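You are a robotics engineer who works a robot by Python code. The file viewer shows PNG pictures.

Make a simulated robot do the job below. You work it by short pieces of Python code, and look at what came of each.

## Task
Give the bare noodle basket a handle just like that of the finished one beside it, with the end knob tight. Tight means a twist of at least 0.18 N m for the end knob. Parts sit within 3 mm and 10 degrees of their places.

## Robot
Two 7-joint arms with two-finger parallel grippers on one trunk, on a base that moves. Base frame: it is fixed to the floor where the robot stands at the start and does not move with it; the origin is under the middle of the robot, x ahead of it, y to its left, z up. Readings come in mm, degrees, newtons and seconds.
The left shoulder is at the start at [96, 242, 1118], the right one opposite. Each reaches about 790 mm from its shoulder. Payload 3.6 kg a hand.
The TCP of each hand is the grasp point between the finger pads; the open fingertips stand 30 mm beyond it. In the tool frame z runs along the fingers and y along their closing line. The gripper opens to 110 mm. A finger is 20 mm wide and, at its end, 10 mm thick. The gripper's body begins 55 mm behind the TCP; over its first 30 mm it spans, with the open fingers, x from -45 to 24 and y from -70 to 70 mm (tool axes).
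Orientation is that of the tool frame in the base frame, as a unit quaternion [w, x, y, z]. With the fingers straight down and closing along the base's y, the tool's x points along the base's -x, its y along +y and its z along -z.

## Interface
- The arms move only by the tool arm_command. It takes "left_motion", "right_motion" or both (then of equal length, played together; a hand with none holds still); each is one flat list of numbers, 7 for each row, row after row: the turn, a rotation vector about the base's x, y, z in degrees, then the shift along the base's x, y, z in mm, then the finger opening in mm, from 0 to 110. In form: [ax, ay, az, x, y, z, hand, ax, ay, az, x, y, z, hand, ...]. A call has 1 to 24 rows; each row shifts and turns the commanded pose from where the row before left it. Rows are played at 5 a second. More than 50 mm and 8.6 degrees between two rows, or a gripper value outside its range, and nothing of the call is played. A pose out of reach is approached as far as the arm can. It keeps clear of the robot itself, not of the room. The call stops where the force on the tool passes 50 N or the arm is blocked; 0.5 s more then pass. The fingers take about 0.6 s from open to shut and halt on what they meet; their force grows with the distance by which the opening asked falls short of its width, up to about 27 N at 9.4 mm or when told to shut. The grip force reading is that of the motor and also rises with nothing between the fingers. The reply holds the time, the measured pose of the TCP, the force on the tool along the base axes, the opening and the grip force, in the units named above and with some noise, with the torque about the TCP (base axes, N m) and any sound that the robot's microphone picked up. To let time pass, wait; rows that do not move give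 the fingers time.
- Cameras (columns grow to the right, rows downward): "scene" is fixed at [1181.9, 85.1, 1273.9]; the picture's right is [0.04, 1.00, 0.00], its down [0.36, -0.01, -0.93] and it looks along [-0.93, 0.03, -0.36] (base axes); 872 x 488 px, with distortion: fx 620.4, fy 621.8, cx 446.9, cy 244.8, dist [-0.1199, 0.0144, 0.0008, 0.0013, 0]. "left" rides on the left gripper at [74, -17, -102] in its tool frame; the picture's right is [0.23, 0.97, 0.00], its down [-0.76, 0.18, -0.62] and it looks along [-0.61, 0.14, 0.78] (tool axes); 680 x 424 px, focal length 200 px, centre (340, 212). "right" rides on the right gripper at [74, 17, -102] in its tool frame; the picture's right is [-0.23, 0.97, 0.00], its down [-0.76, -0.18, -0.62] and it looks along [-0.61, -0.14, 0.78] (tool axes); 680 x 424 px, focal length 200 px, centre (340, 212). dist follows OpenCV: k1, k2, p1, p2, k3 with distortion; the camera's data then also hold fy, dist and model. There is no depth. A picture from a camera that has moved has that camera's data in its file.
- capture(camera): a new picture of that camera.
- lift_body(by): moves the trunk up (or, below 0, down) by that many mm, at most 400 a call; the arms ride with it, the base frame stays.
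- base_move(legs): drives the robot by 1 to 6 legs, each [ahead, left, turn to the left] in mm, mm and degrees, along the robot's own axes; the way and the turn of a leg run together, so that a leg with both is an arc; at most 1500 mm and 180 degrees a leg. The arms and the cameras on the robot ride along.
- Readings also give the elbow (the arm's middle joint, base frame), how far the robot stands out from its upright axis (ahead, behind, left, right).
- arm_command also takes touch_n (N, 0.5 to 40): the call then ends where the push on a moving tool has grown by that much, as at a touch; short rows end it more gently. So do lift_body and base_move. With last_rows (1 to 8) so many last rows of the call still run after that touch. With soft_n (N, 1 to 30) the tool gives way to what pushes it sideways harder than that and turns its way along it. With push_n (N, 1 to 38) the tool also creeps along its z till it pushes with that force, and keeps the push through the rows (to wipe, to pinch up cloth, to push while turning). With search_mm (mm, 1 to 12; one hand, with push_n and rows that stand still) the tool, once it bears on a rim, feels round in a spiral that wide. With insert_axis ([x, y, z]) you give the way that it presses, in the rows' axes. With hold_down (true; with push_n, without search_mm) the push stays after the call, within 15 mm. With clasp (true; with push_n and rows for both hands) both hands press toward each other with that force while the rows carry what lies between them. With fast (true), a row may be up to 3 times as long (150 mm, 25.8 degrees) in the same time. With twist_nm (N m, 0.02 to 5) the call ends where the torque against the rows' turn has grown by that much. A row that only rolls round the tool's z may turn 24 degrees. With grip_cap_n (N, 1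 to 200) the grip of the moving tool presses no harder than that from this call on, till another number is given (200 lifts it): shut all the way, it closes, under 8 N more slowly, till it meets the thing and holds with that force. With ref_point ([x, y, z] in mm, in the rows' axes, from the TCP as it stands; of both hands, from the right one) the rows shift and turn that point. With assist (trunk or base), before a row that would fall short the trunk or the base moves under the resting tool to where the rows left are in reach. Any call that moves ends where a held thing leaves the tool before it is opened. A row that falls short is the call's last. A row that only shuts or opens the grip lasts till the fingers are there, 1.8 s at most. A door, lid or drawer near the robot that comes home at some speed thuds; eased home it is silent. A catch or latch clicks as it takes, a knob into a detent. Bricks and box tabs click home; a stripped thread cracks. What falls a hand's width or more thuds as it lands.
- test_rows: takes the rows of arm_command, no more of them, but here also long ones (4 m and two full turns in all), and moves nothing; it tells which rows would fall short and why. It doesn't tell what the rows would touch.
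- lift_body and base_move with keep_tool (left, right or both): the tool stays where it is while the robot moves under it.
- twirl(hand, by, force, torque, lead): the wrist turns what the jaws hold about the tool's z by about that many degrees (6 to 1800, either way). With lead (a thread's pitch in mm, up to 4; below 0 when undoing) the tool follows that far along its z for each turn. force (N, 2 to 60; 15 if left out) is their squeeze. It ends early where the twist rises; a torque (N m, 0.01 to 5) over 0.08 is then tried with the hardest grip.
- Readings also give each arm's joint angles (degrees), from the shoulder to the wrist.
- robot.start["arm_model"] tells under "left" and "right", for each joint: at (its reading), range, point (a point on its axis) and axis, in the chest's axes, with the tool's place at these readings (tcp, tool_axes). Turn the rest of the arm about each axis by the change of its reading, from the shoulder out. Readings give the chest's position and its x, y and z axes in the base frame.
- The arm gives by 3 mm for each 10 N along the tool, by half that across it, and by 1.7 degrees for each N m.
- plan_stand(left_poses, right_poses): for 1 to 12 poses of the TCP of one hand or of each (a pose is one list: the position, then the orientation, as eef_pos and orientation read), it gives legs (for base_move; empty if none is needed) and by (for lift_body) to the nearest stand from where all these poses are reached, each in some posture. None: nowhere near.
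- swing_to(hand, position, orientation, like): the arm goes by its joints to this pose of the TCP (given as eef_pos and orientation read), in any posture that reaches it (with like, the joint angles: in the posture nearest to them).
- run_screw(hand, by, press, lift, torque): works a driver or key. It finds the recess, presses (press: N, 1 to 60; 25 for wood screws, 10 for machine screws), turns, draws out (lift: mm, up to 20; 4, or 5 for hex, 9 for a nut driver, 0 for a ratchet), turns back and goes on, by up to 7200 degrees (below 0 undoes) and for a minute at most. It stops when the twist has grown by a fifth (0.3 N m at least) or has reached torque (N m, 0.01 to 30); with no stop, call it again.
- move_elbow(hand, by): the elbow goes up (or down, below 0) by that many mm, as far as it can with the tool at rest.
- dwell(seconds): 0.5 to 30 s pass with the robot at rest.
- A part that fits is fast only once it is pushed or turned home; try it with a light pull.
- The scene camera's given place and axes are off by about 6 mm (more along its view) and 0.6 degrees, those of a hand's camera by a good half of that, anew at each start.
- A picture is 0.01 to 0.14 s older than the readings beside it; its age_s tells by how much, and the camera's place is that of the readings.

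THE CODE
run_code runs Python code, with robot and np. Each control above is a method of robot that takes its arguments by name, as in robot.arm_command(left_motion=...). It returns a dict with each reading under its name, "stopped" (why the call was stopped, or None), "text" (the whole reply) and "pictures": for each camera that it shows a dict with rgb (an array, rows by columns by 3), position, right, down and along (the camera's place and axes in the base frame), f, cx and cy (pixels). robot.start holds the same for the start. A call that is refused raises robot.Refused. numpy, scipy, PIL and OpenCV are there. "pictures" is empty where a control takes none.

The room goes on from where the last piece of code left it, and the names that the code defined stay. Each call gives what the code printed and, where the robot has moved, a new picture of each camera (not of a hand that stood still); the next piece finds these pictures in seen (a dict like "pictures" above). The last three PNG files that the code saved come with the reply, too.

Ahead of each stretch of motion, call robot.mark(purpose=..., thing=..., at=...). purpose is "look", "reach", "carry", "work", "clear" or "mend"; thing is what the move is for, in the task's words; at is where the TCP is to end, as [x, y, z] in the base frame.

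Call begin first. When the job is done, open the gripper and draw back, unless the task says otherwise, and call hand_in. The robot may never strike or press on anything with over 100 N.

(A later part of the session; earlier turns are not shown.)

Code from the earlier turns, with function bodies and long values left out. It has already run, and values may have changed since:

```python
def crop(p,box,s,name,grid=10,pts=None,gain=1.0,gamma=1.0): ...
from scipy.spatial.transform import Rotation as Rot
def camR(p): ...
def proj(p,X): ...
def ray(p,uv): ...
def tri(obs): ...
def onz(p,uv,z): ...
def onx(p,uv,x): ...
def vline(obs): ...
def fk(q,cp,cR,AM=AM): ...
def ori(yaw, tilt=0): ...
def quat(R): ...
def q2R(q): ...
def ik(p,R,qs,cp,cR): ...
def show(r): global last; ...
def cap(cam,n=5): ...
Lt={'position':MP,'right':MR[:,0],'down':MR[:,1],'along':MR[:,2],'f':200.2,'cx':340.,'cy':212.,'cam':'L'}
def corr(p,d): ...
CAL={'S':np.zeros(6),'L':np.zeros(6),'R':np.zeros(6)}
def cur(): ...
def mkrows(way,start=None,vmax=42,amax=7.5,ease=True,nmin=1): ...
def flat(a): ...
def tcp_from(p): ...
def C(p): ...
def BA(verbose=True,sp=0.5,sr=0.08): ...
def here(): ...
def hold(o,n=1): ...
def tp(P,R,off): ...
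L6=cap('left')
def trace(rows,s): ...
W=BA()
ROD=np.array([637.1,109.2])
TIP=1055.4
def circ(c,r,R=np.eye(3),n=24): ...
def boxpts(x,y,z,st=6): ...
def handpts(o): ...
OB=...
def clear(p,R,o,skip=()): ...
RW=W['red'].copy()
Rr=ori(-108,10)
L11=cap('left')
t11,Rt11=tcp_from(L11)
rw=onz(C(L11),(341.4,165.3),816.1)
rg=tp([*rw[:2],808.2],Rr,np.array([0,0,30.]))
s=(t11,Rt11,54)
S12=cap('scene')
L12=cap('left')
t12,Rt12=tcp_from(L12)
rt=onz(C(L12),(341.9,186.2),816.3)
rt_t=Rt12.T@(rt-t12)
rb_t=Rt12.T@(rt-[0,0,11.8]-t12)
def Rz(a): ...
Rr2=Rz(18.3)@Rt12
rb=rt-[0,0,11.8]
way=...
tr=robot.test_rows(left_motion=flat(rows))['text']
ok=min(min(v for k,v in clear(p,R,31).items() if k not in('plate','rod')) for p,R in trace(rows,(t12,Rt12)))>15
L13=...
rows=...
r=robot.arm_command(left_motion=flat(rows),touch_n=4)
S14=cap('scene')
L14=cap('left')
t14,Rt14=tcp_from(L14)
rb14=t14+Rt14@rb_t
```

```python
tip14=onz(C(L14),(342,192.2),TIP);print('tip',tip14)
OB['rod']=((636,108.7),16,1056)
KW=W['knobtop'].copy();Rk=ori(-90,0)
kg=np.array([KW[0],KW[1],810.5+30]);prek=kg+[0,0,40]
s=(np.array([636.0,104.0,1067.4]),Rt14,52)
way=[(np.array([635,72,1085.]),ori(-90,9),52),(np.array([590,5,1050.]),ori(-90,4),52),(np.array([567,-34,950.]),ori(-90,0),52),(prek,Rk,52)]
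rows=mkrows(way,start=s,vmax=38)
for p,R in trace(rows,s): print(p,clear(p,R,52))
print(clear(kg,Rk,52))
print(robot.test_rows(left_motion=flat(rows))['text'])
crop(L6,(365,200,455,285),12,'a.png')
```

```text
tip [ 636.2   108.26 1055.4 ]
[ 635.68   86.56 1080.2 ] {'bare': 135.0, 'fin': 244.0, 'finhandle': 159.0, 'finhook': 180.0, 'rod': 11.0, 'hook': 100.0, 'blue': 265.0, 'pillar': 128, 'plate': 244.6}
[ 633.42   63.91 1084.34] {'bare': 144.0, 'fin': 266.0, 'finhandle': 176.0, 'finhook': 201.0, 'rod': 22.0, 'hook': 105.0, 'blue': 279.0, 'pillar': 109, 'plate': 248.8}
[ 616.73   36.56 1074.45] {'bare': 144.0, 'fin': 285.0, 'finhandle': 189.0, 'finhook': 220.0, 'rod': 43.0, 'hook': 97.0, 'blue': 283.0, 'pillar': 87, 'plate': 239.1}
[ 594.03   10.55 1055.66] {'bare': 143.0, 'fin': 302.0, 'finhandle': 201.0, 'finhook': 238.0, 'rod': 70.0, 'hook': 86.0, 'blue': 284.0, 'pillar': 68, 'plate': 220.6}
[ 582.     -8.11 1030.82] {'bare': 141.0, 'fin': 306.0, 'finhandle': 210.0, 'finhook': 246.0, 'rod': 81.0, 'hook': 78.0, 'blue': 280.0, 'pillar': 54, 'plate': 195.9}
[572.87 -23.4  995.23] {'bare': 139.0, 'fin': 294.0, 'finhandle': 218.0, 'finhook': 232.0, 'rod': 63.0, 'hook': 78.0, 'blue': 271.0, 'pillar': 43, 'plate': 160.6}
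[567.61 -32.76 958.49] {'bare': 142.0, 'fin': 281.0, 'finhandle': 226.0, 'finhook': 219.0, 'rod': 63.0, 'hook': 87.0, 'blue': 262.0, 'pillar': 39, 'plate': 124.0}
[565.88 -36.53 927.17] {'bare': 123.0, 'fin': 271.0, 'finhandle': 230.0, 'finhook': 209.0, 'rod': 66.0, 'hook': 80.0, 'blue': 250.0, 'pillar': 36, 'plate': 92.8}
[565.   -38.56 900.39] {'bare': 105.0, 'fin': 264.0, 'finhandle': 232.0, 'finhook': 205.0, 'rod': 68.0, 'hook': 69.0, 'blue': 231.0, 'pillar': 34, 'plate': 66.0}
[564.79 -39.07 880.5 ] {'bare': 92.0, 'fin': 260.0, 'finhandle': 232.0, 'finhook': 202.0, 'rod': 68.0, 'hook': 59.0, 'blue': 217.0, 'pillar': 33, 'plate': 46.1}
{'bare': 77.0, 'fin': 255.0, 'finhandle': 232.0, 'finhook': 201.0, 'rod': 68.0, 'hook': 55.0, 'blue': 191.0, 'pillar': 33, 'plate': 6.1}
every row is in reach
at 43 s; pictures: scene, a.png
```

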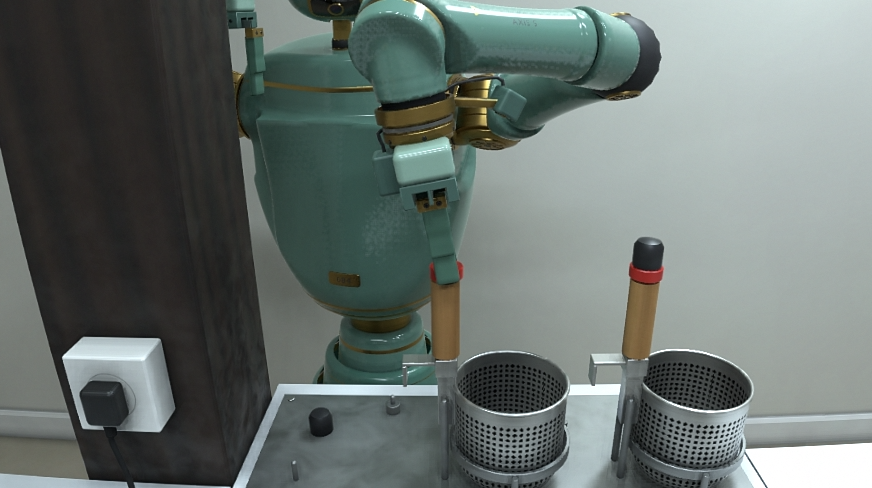

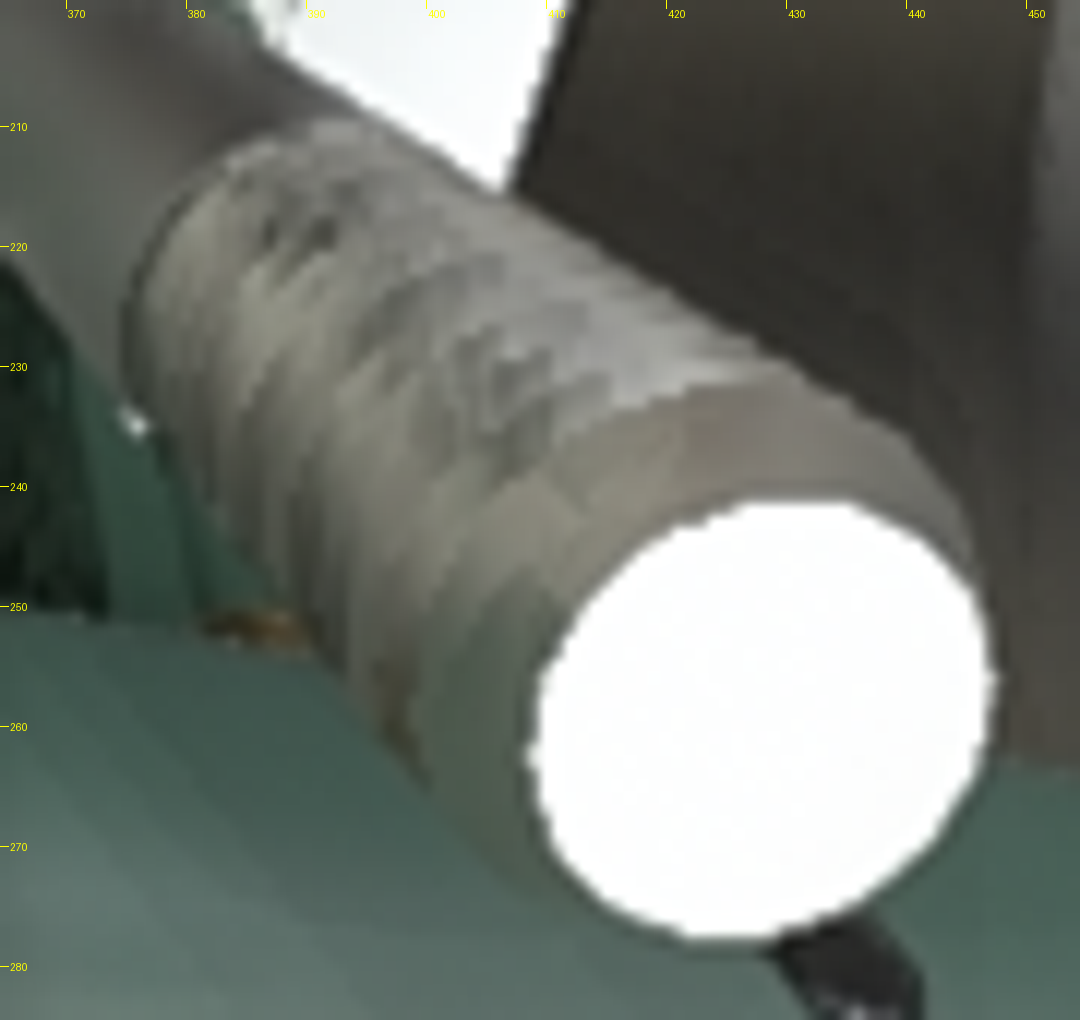

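```python
robot.mark(purpose='clear',thing='red ring',at=[633,64,1084])
r=robot.arm_command(left_motion=flat(np.vstack([hold(52),rows[:2]])));print(r['stopped'],r['left_contact_force'])
if r['stopped'] is None:
    robot.mark(purpose='reach',thing='end knob',at=kg.round(1).tolist())
    r=robot.arm_command(left_motion=flat(rows[2:]))
show(r)
S15=cap('scene');L15=cap('left');S15['cam']='S';L15['cam']='L'
t15,Rt15=tcp_from(L15);print(t15,prek,np.degrees(Rot.from_matrix(Rt15@Rk.T).as_rotvec()))
crop(L15,(285,110,400,220),8,'a.png',pts=proj(C(L15),np.vstack([[KW],circ(KW,10.5),circ([*KW[:2],804.5],14)])),gamma=0.7)
crop(S15,(410,225,485,320),10,'b.png')
```

```text
None [0.6, -0.3, -0.3]
t 45.8 stopped None
  left_eef_pos [565.1, -37.8, 878.7]
  left_orientation [-0.002, 0.71, 0.704, 0.0]
  left_contact_force [0.2, -0.4, 0.0]
  left_moment [-0.01, 0.03, 0.02]
  left_opening 51.9
  left_grasp_force 0.1
  left_joint angles [103.4, 31.8, -100.7, 98.5, 118.8, -95.9, 23.1]
  left_elbow [509.0, 240.6, 1123.5]
[565.33 -37.36 880.93] [564.79 -39.07 880.5 ] [-0.07  0.21 -0.46]
at 46 s; pictures: scene, left, a.png, b.png
```

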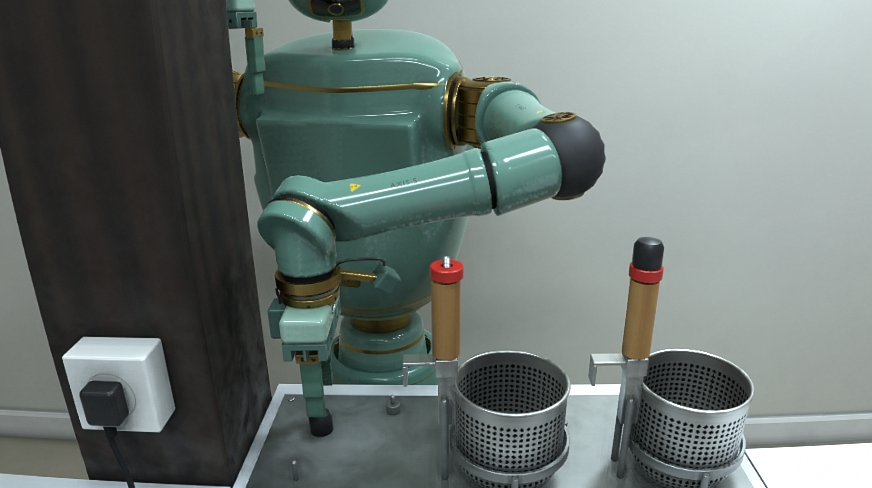

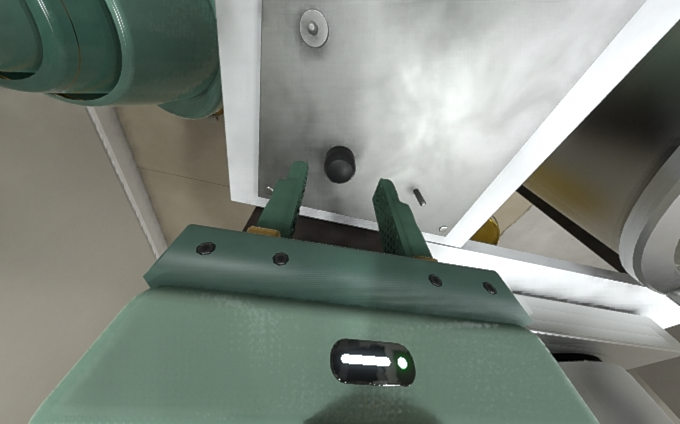

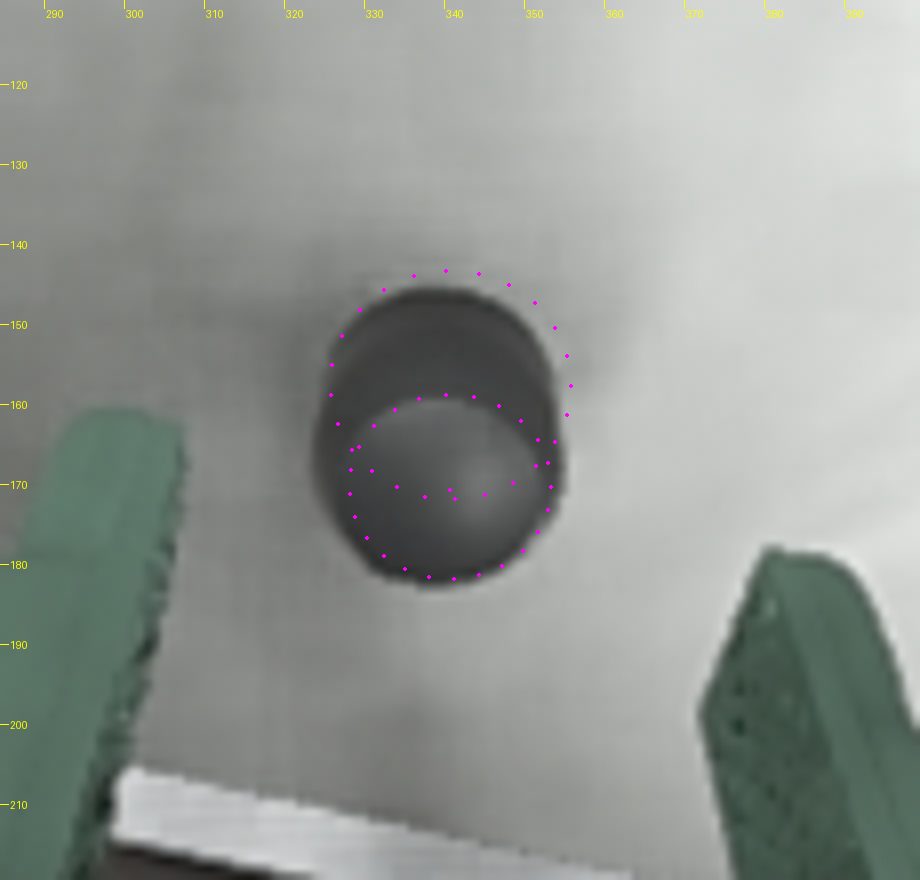

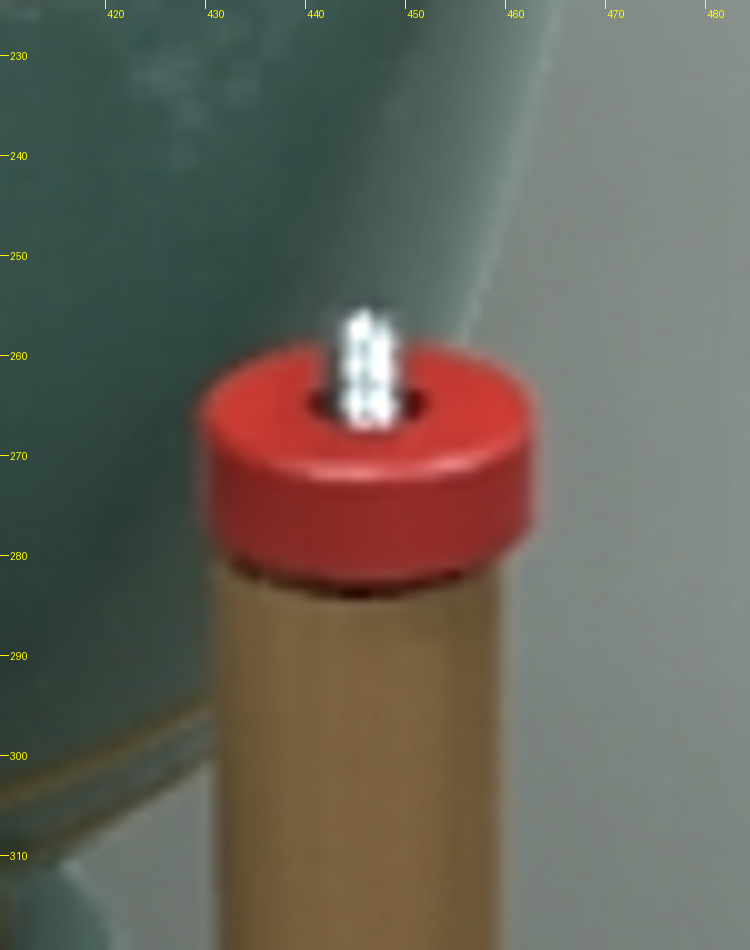

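```python
kw=onz(C(L15),(339.2,171.0),829.7);print(kw)
kg=np.array([kw[0],kw[1]-0.2,840.5])
s=(t15-[0,0,0.5],Rt15,52)
rows=mkrows([(kg,Rk,42)],start=s,vmax=16)
robot.mark(purpose='reach',thing='end knob',at=kg.round(1).tolist())
r=robot.arm_command(left_motion=flat(np.vstack([rows,hold(0)])));show(r)
S16=cap('scene');L16=cap('left');S16['cam']='S';L16['cam']='L'
t16,Rt16=tcp_from(L16);print(t16,kg,np.degrees(Rot.from_matrix(Rt16@Rk.T).as_rotvec()))
Ltc=corr(Lt,CAL['L'])
crop(L16,(295,135,395,230),10,'a.png',pts=proj(Ltc,np.vstack([[[0,0,10.8]],circ([0,0,10.8],10.5),circ([0,0,35.5],13.5)])),gamma=0.6)
crop(S16,(290,385,350,450),12,'b.png',gamma=0.7)
```

```text
[563.54 -39.57 829.7 ]
t 47.3 stopped None
  left_eef_pos [562.5, -40.4, 839.7]
  left_orientation [-0.001, 0.707, 0.708, 0.0]
  left_contact_force [-0.1, -0.2, 0.4]
  left_moment [0.02, -0.02, 0.02]
  left_opening 26.6
  left_grasp_force 27.0
  left_joint angles [98.5, 30.6, -101.5, 96.9, 112.7, -92.3, 22.8]
  left_elbow [509.6, 235.1, 1095.7]
[562.69 -40.99 840.34] [563.54 -39.77 840.5 ] [0.04 0.03 0.11]
at 47 s; pictures: scene, left, a.png, b.png
```

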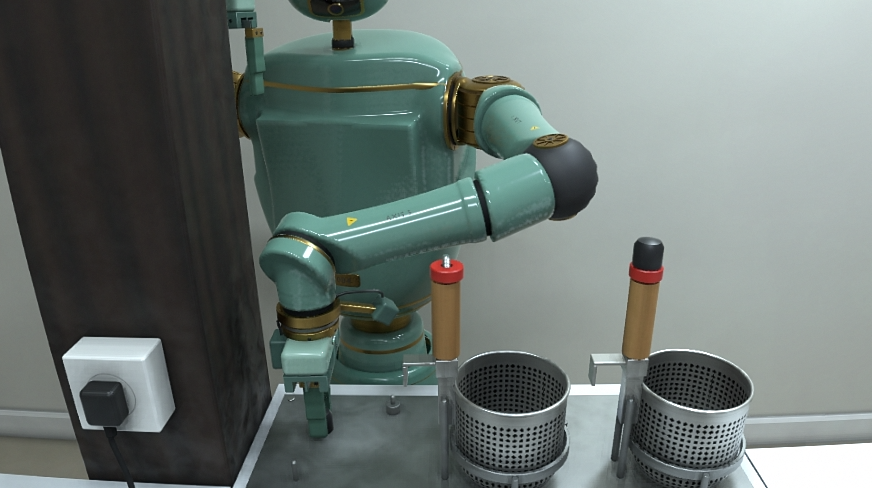

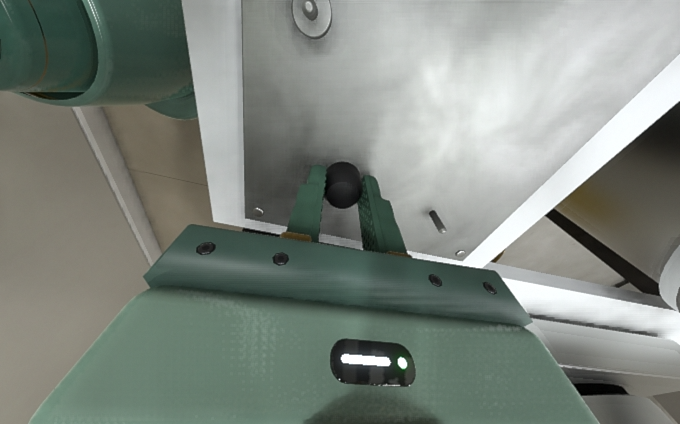

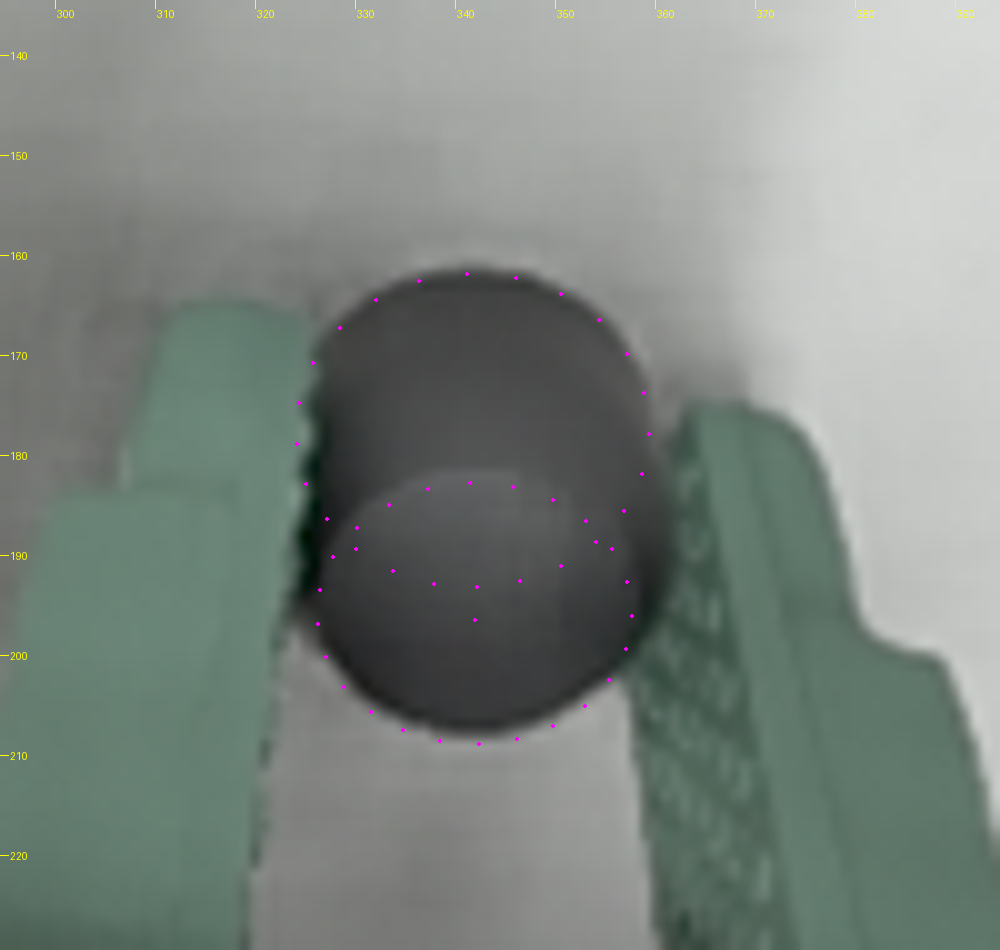

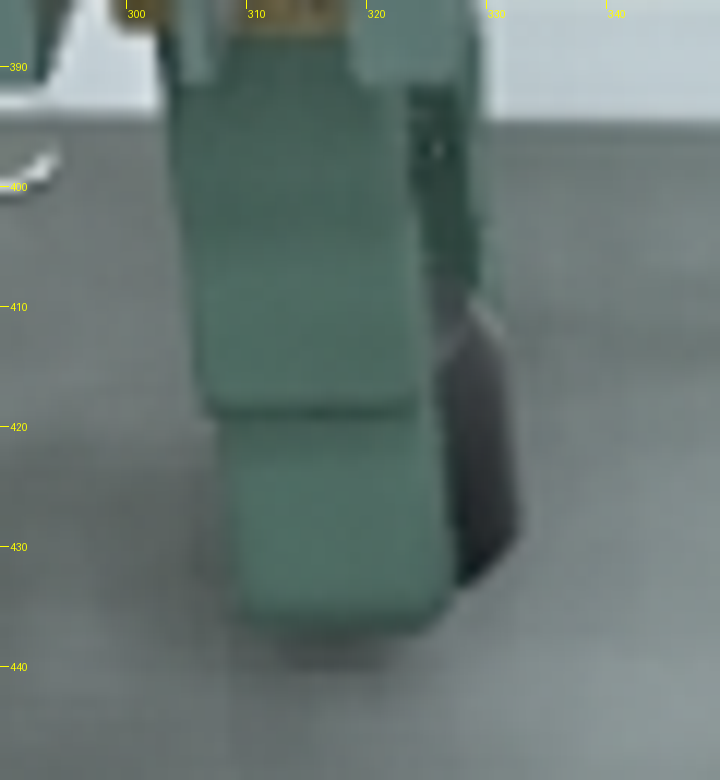

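```python
kb_t=np.array([0.7,0.1,35.8])
ROD=np.array([636.0,108.5])
way=[(t16+[0,0,60],Rk,0),(np.array([575,-20,1020.]),Rk,0),(np.array([615,65,1110.]),Rk,0),(tp([*ROD,1066],Rk,kb_t),Rk,0)]
s=(t16,Rk,0)
rows=mkrows(way,start=s,vmax=36)
for p,R in trace(rows,s): print(p+R@kb_t,clear(p,R,27))
tr=robot.test_rows(left_motion=flat(rows))['text'];print(tr)
if tr.startswith('every row'):
    robot.mark(purpose='carry',thing='end knob',at=tp([*ROD,1052],Rk,kb_t).round(1).tolist())
    r=robot.arm_command(left_motion=flat(rows));show(r);print([l for l in r['text'].split('\n') if 'allow' in l])
    S17=cap('scene');L17=cap('left');S17['cam']='S';L17['cam']='L'
    t17,Rt17=tcp_from(L17);kb17=t17+Rt17@kb_t;print(t17,kb17,np.degrees(Rot.from_matrix(Rt17@Rk.T).as_rotvec()))
    rodpts=[[*ROD,z] for z in (1044,1055.4)]
    crop(L17,(300,105,385,215),9,'a.png',pts=proj(C(L17),np.vstack([rodpts,circ([*ROD,1044],15.5),circ(kb17,13.4)])),gamma=0.7)
    crop(S17,(410,205,485,300),10,'b.png',pts=proj(C(S17),np.vstack([rodpts,circ(kb17,13.4)])),gamma=0.7)
```

```text
[562.79 -40.29 823.2 ] {'bare': 85.0, 'fin': 259.0, 'finhandle': 235.0, 'finhook': 203.0, 'rod': 71.0, 'hook': 58.0, 'blue': 204.0, 'pillar': 31, 'plate': 24.6}
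[562.79 -40.29 848.03] {'bare': 97.0, 'fin': 263.0, 'finhandle': 235.0, 'finhook': 205.0, 'rod': 71.0, 'hook': 63.0, 'blue': 221.0, 'pillar': 31, 'plate': 49.4}
[563.   -39.95 877.84] {'bare': 116.0, 'fin': 270.0, 'finhandle': 235.0, 'finhook': 210.0, 'rod': 71.0, 'hook': 79.0, 'blue': 242.0, 'pillar': 32, 'plate': 79.2}
[565.16 -36.39 912.47] {'bare': 141.0, 'fin': 280.0, 'finhandle': 230.0, 'finhook': 218.0, 'rod': 67.0, 'hook': 92.0, 'blue': 262.0, 'pillar': 35, 'plate': 113.9}
[569.38 -29.29 948.92] {'bare': 145.0, 'fin': 290.0, 'finhandle': 222.0, 'finhook': 228.0, 'rod': 62.0, 'hook': 88.0, 'blue': 272.0, 'pillar': 43, 'plate': 150.3}
[574.82 -19.8  982.69] {'bare': 148.0, 'fin': 302.0, 'finhandle': 215.0, 'finhook': 240.0, 'rod': 73.0, 'hook': 87.0, 'blue': 283.0, 'pillar': 52, 'plate': 184.1}
[ 582.65   -4.11 1015.9 ] {'bare': 154.0, 'fin': 312.0, 'finhandle': 207.0, 'finhook': 252.0, 'rod': 89.0, 'hook': 94.0, 'blue': 293.0, 'pillar': 68, 'plate': 217.3}
[ 593.76   19.88 1047.74] {'bare': 162.0, 'fin': 308.0, 'finhandle': 197.0, 'finhook': 243.0, 'rod': 65.0, 'hook': 110.0, 'blue': 301.0, 'pillar': 93, 'plate': 249.1}
[ 605.84   46.06 1068.7 ] {'bare': 168.0, 'fin': 295.0, 'finhandle': 187.0, 'finhook': 230.0, 'rod': 42.0, 'hook': 126.0, 'blue': 304.0, 'pillar': 119, 'plate': 270.1}
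[ 616.97   69.58 1074.14] {'bare': 166.0, 'fin': 278.0, 'finhandle': 173.0, 'finhook': 214.0, 'rod': 28.0, 'hook': 131.0, 'blue': 299.0, 'pillar': 143, 'plate': 275.5}
[ 627.45   91.1  1071.54] {'bare': 160.0, 'fin': 259.0, 'finhandle': 156.0, 'finhook': 196.0, 'rod': 21.0, 'hook': 128.0, 'blue': 289.0, 'pillar': 165, 'plate': 272.9}
[ 636.   108.5 1066. ] {'bare': 154.0, 'fin': 242.0, 'finhandle': 141.0, 'finhook': 179.0, 'rod': 16.0, 'hook': 123.0, 'blue': 279.0, 'pillar': 183, 'plate': 267.4}
every row is in reach
t 50.2 stopped None
  left_eef_pos [635.9, 110.4, 1099.6]
  left_orientation [-0.001, 0.707, 0.708, 0.0]
  left_contact_force [0.2, -0.1, 0.8]
  left_moment [-0.01, 0.0, 0.01]
  left_opening 26.4
  left_grasp_force 26.7
  left_joint angles [129.6, 47.4, -99.4, 86.8, 153.4, -127.7, 13.3]
  left_elbow [463.1, 331.7, 1222.6]
["left joints allow a turn about the tool's z of: [210.0, -190.0]"]
[ 637.68  109.77 1101.28] [ 637.79  110.48 1065.48] [ 0.02 -0.02  0.11]
at 50 s; pictures: scene, left, a.png, b.png
```

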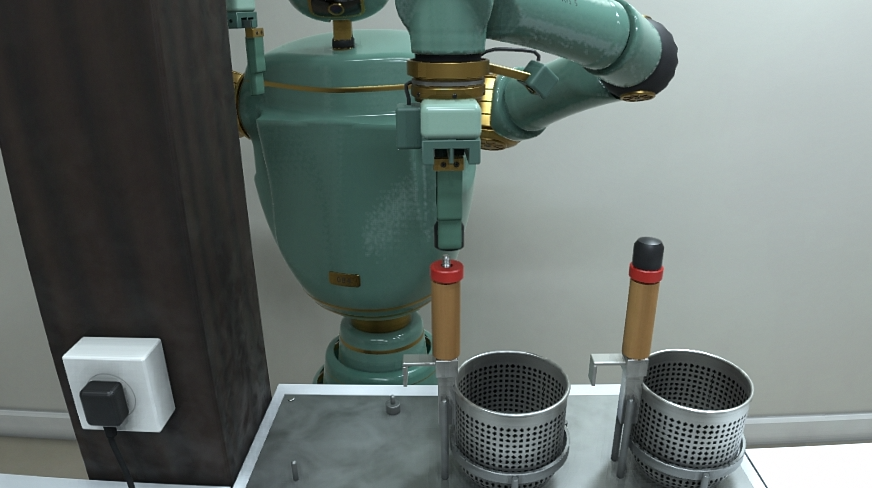

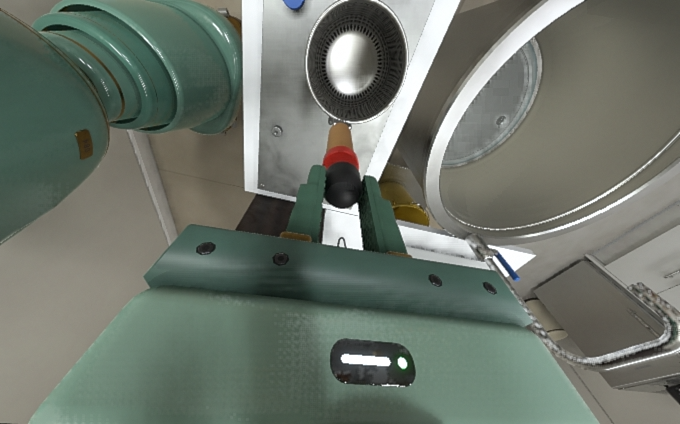

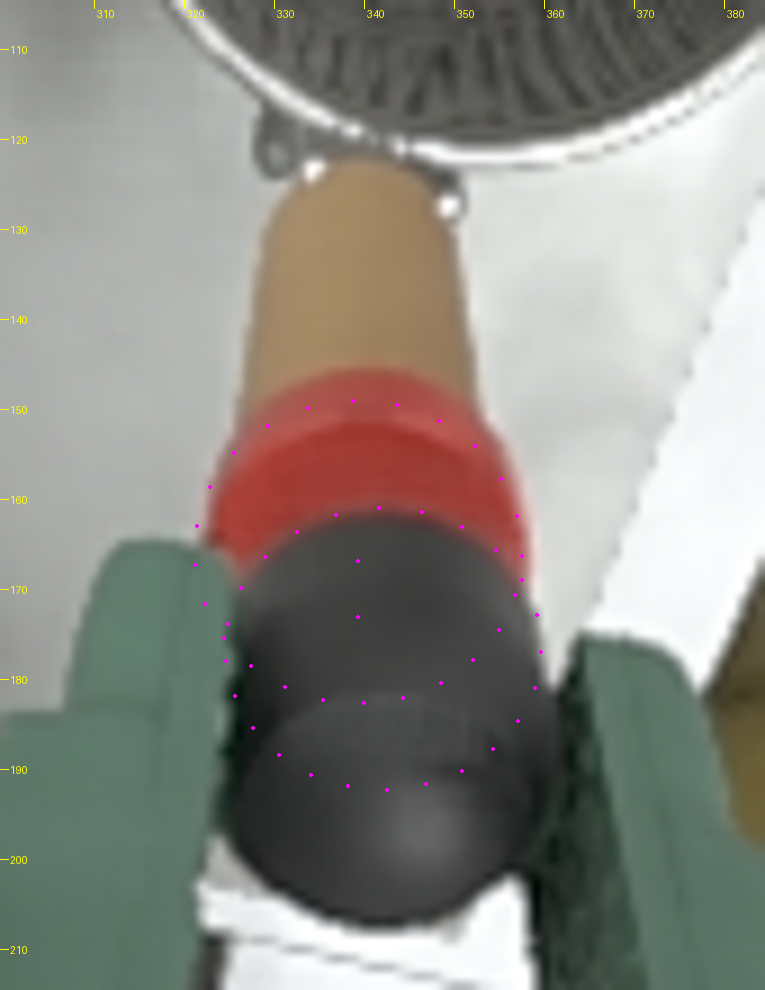

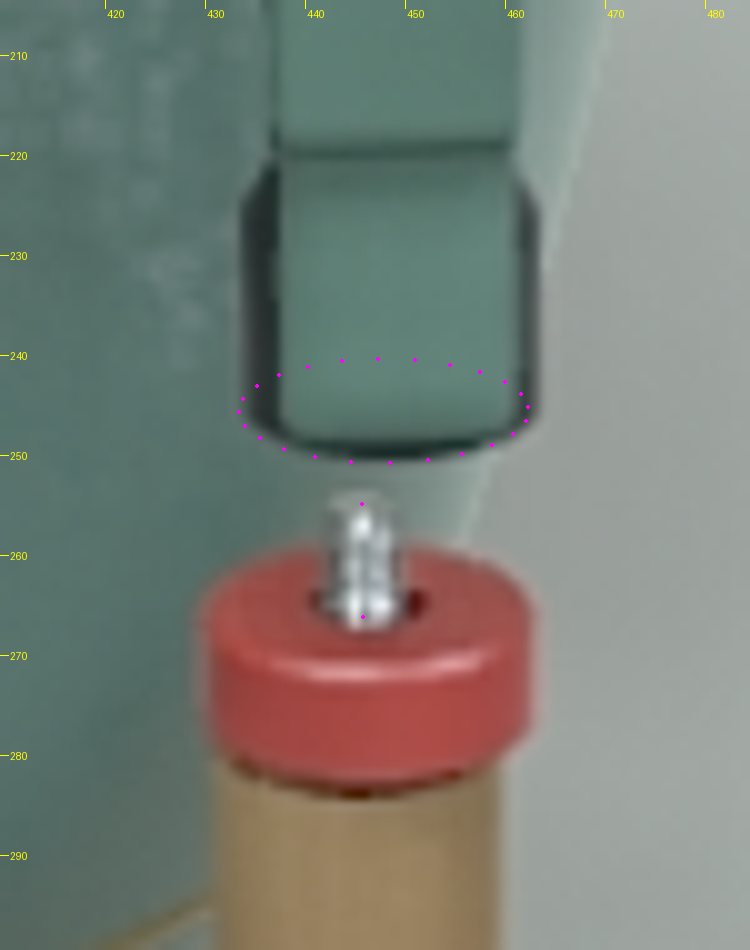

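```python
rows=np.array([[0,0,0,-1.1,-2.4,-4,0],[0,0,0,0,0,-3,0]]+[[0,0,0,0,0,-2,0]]*7,float)
r=robot.arm_command(left_motion=flat(rows),touch_n=3);show(r)
S18=cap('scene');L18=cap('left');S18['cam']='S';L18['cam']='L'
t18,Rt18=tcp_from(L18);kb18=t18+Rt18@[0,0,35.8];print(t18,kb18,np.degrees(Rot.from_matrix(Rt18@Rk.T).as_rotvec()))
crop(L18,(300,105,385,215),9,'a.png',pts=proj(C(L18),np.vstack([rodpts,circ([*ROD,1044.5],15.5),circ(kb18,13.4)])),gamma=0.7)
crop(S18,(410,205,485,300),10,'b.png',gamma=0.7)
```

```text
t 52.4 stopped stopped in row 8 (left hand): the force on the tool changed by as much as was asked; the commanded pose now lies on the row's line, as far along as the tool got
  left_eef_pos [635.3, 106.1, 1085.7]
  left_orientation [0.0, 0.706, 0.708, 0.002]
  left_contact_force [1.3, -0.7, 0.1]
  left_moment [0.02, -0.05, 0.0]
  left_opening 26.4
  left_grasp_force 27.2
  left_joint angles [127.6, 47.9, -98.8, 88.8, 150.7, -125.4, 13.2]
  left_elbow [467.0, 334.5, 1215.5]
[ 635.58  106.13 1087.2 ] [ 635.69  106.16 1051.4 ] [ 0.04 -0.17  0.21]
at 52 s; pictures: scene, left, a.png, b.png
```

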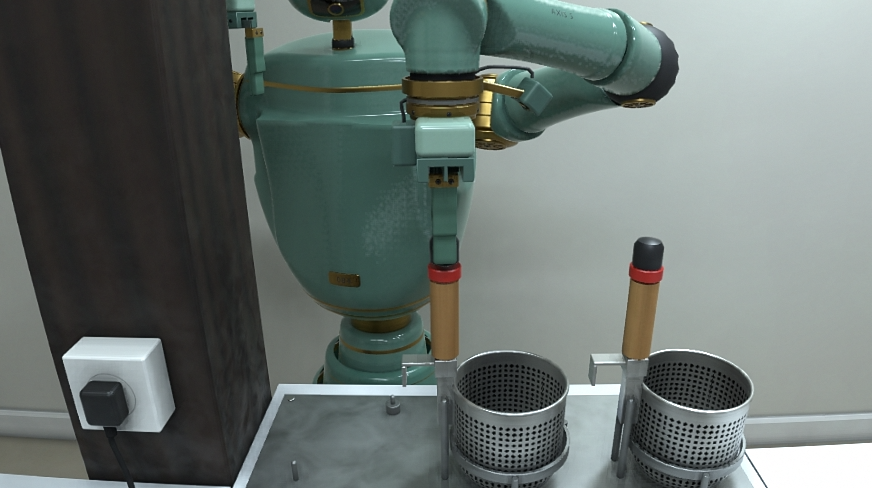

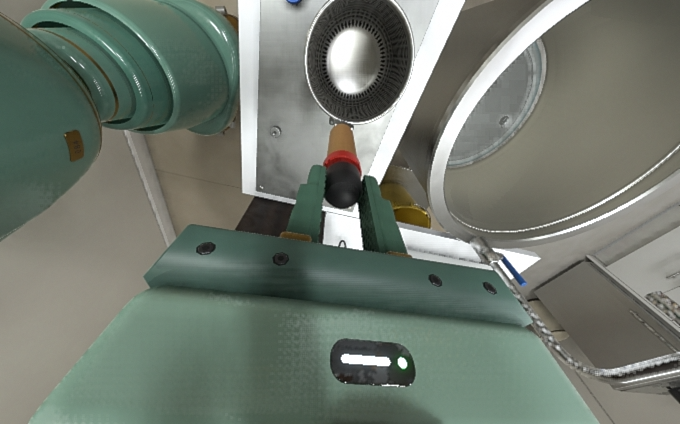

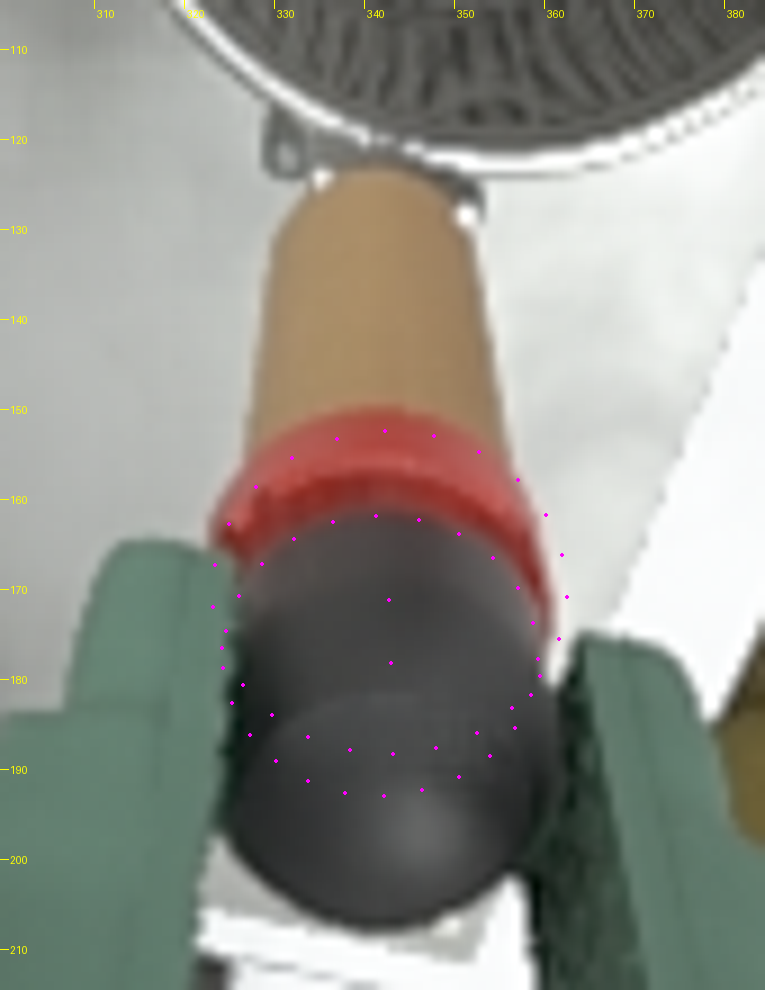

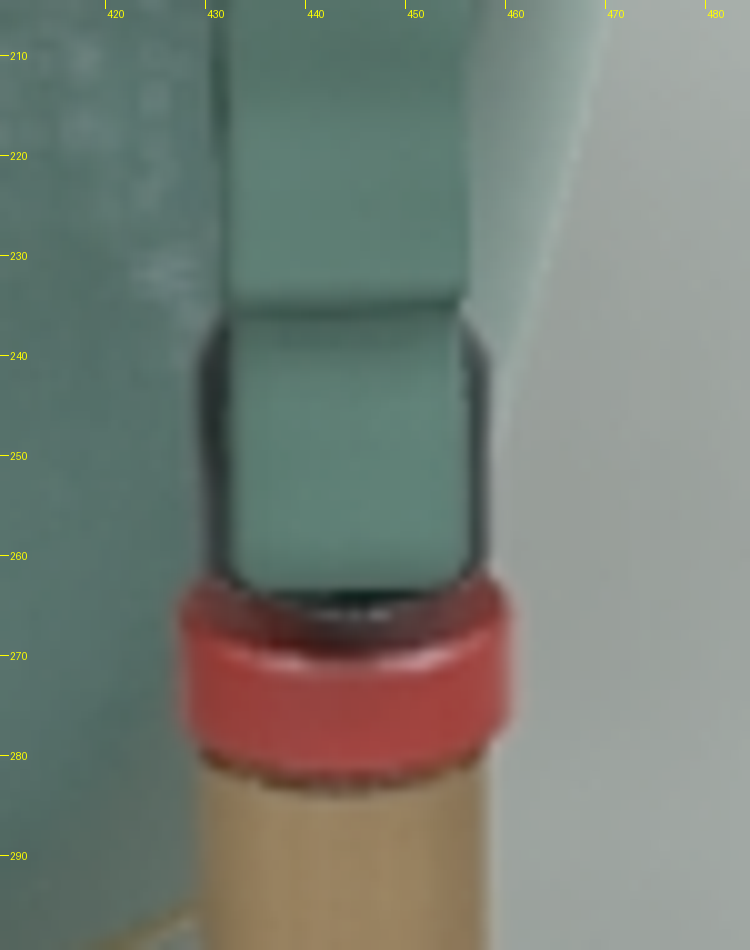

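```python
robot.mark(purpose='work',thing='end knob',at=[636,108,1081])
rows=np.array([[0,0,0,0.6,1.7,0,0]]+[[0,0,-21,0,0,0,0]]*8,float)
print(robot.test_rows(left_motion=flat(rows))['text'])
r=robot.arm_command(left_motion=flat(rows),push_n=4,twist_nm=0.15);show(r);print(r['text'])
S19=cap('scene');L19=cap('left');S19['cam']='S';L19['cam']='L'
t19,Rt19=tcp_from(L19);print(t19,np.degrees(Rot.from_matrix(Rt19@Rk.T).as_rotvec()))
crop(L19,(300,105,385,215),9,'a.png',gamma=0.7)
crop(S19,(410,205,485,300),10,'b.png',gamma=0.7)
```

```text
every row is in reach
t 54.6 stopped None
  left_eef_pos [635.4, 107.8, 1085.0]
  left_orientation [0.0, 0.779, -0.627, 0.001]
  left_contact_force [1.7, -0.1, 0.7]
  left_moment [-0.02, 0.0, -0.01]
  left_opening 26.4
  left_grasp_force 27.0
  left_joint angles [103.6, 45.5, -62.8, 88.7, 165.0, -164.4, -121.6]
  left_elbow [489.9, 316.2, 1138.2]
time_s: 54.6
left_eef_pos: [635.4, 107.8, 1085.0]
left_orientation: [0.0, 0.779, -0.627, 0.001]
left_contact_force: [1.7, -0.1, 0.7]
left_moment: [-0.02, 0.0, -0.01]
left_opening: 26.4
left_grasp_force: 27.0
left_joint angles: [103.6, 45.5, -62.8, 88.7, 165.0, -164.4, -121.6]
left_elbow: [489.9, 316.2, 1138.2]
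right_eef_pos: [332.2, -186.3, 1203.0]
right_orientation: [0.0, 0.156, 0.988, 0.0]
right_contact_force: [-0.4, 1.0, 0.4]
right_moment: [-0.02, 0.01, 0.03]
right_opening: 109.8
right_grasp_force: 0.1
right_joint angles: [141.5, 26.8, -79.7, 108.2, -93.0, 129.0, -136.5]
right_elbow: [224.8, -442.0, 1308.2]
left joints allow a turn about the tool's z of: [50.0, -350.0]
trunk travel left (down, up): [-237.0, 526.0]
robot x, y, heading: [34.0, -1.6, -17.8]
stands out: [614.0, 315.0, 522.0, 419.0]
chest position: [107.3, -28.1, 1122.8]
chest axes: [[0.93, -0.3018, -0.21], [0.3087, 0.9512, 0.0], [0.1997, -0.0648, 0.9777]]
[ 635.5   107.66 1085.48] [   0.09    0.13 -167.78]
at 55 s; pictures: scene, left, a.png, b.png
```

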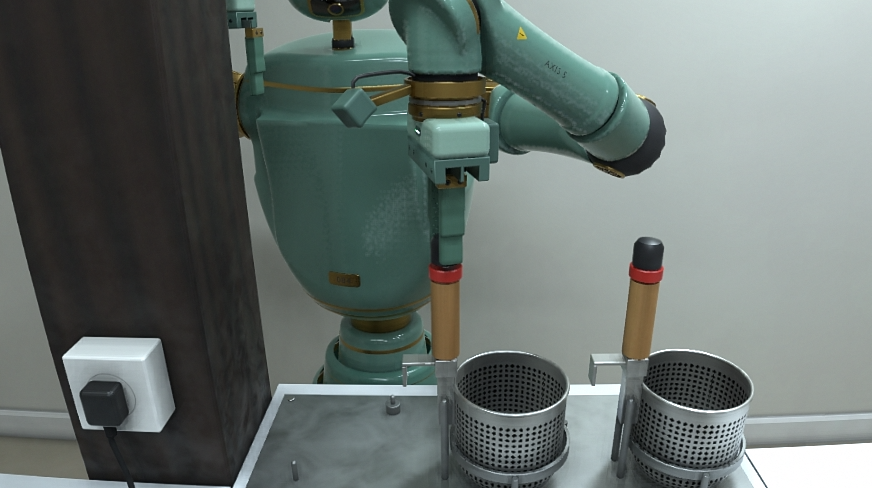

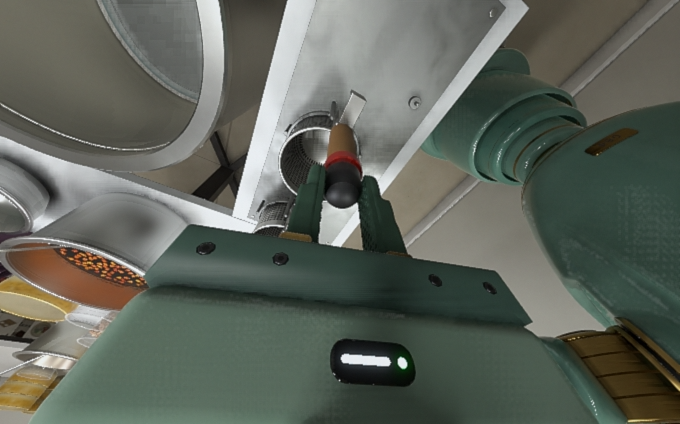

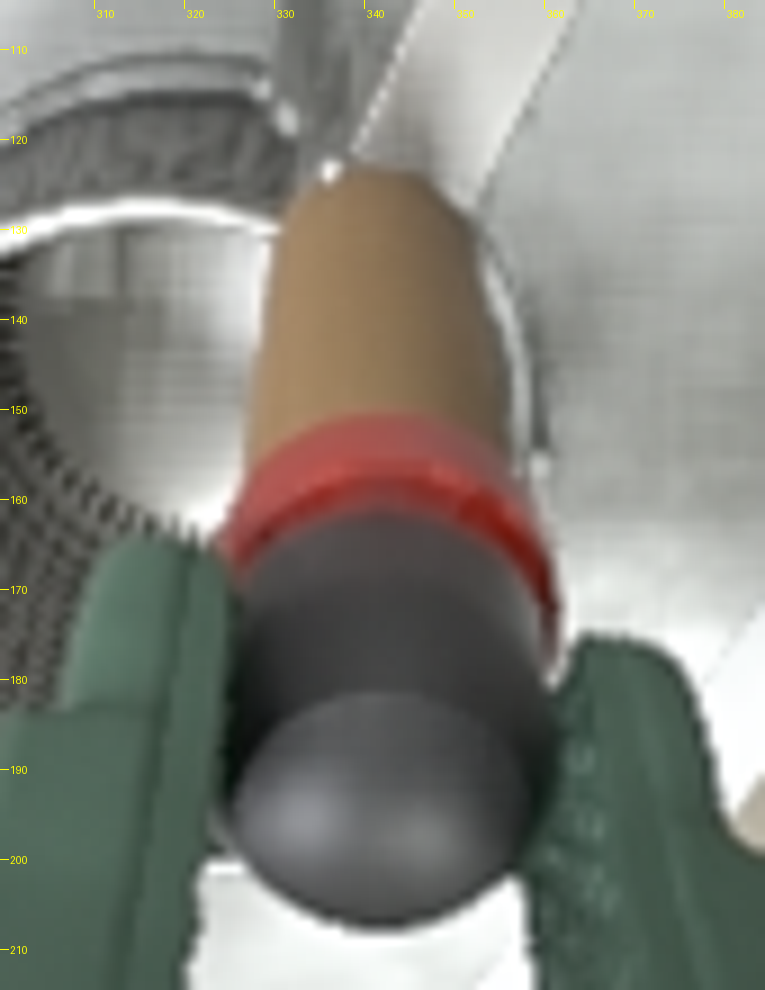

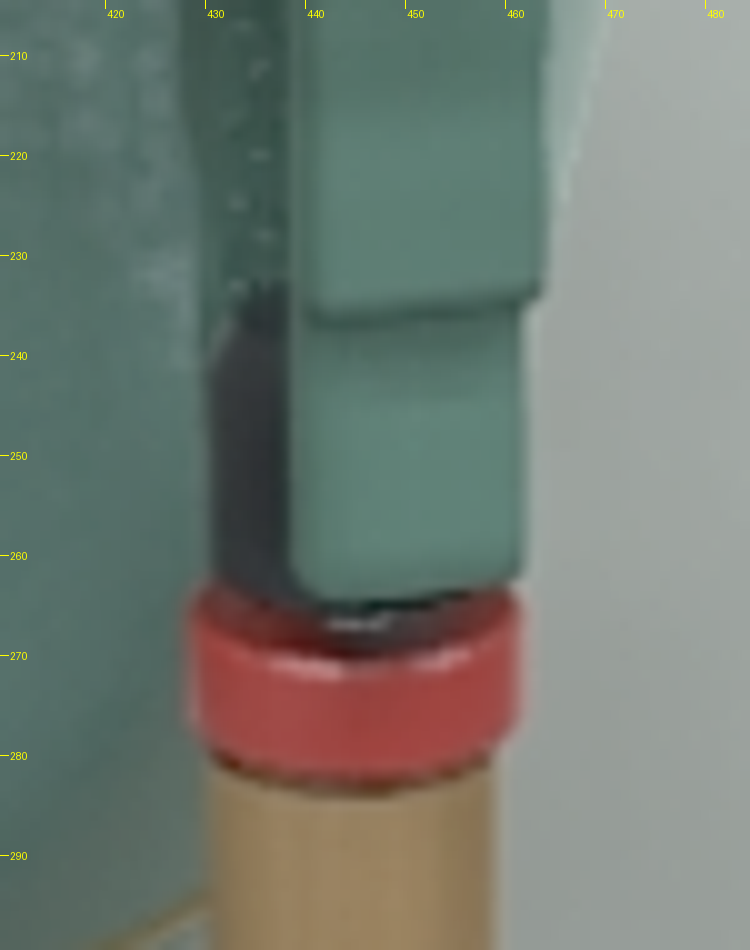

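```python
robot.mark(purpose='work',thing='end knob',at=[635.5,107.7,1080.5])
r=robot.twirl(hand='left',by=1800,force=15,torque=0.27,lead=1.25);show(r);print(r['text'])
S20=cap('scene');L20=cap('left');S20['cam']='S';L20['cam']='L'
t20,Rt20=tcp_from(L20);print(t20,np.degrees(Rot.from_matrix(Rt20@Rk.T).as_rotvec()))
crop(L20,(300,105,385,215),9,'a.png',gamma=0.7)
crop(S20,(410,205,485,300),10,'b.png',gamma=0.7)
```

```text
t 117.3 stopped None
  left_eef_pos [635.6, 106.3, 1084.1]
  left_orientation [0.003, -0.583, 0.812, 0.0]
  left_contact_force [-0.3, 0.1, -0.1]
  left_moment [-0.01, 0.03, 0.01]
  left_opening 41.9
  left_grasp_force 0.0
  left_joint angles [104.5, 45.9, -64.6, 88.9, 161.6, -160.2, -156.3]
  left_elbow [485.3, 317.4, 1138.5]
time_s: 117.3
left_eef_pos: [635.6, 106.3, 1084.1]
left_orientation: [0.003, -0.583, 0.812, 0.0]
left_contact_force: [-0.3, 0.1, -0.1]
left_mean force: [-0.04, -0.2, -0.29]
left_moment: [-0.01, 0.03, 0.01]
left_opening: 41.9
left_grasp_force: 0.0
left_joint angles: [104.5, 45.9, -64.6, 88.9, 161.6, -160.2, -156.3]
left_elbow: [485.3, 317.4, 1138.5]
right_eef_pos: [332.2, -186.2, 1202.9]
right_orientation: [0.0, 0.156, 0.988, 0.0]
right_contact_force: [-0.1, -0.3, -0.2]
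right_mean force: [0.29, 0.36, 0.1]
right_moment: [0.03, -0.01, -0.01]
right_opening: 109.8
right_grasp_force: 0.1
right_joint angles: [141.5, 26.8, -79.7, 108.2, -93.0, 129.0, -136.5]
right_elbow: [224.8, -442.0, 1308.2]
trunk travel left (down, up): [-237.0, 526.0]
robot x, y, heading: [34.0, -1.7, -17.8]
stands out: [593.0, 315.0, 523.0, 419.0]
chest position: [107.3, -28.0, 1122.8]
chest axes: [[0.93, -0.3018, -0.21], [0.3087, 0.9512, -0.0001], [0.1998, -0.0647, 0.9777]]
fingers rolled: 1110.0
strokes: 7
[ 635.39  107.55 1083.71] [ -0.5   -0.58 161.34]
at 117 s; pictures: scene, left, a.png, b.png
```

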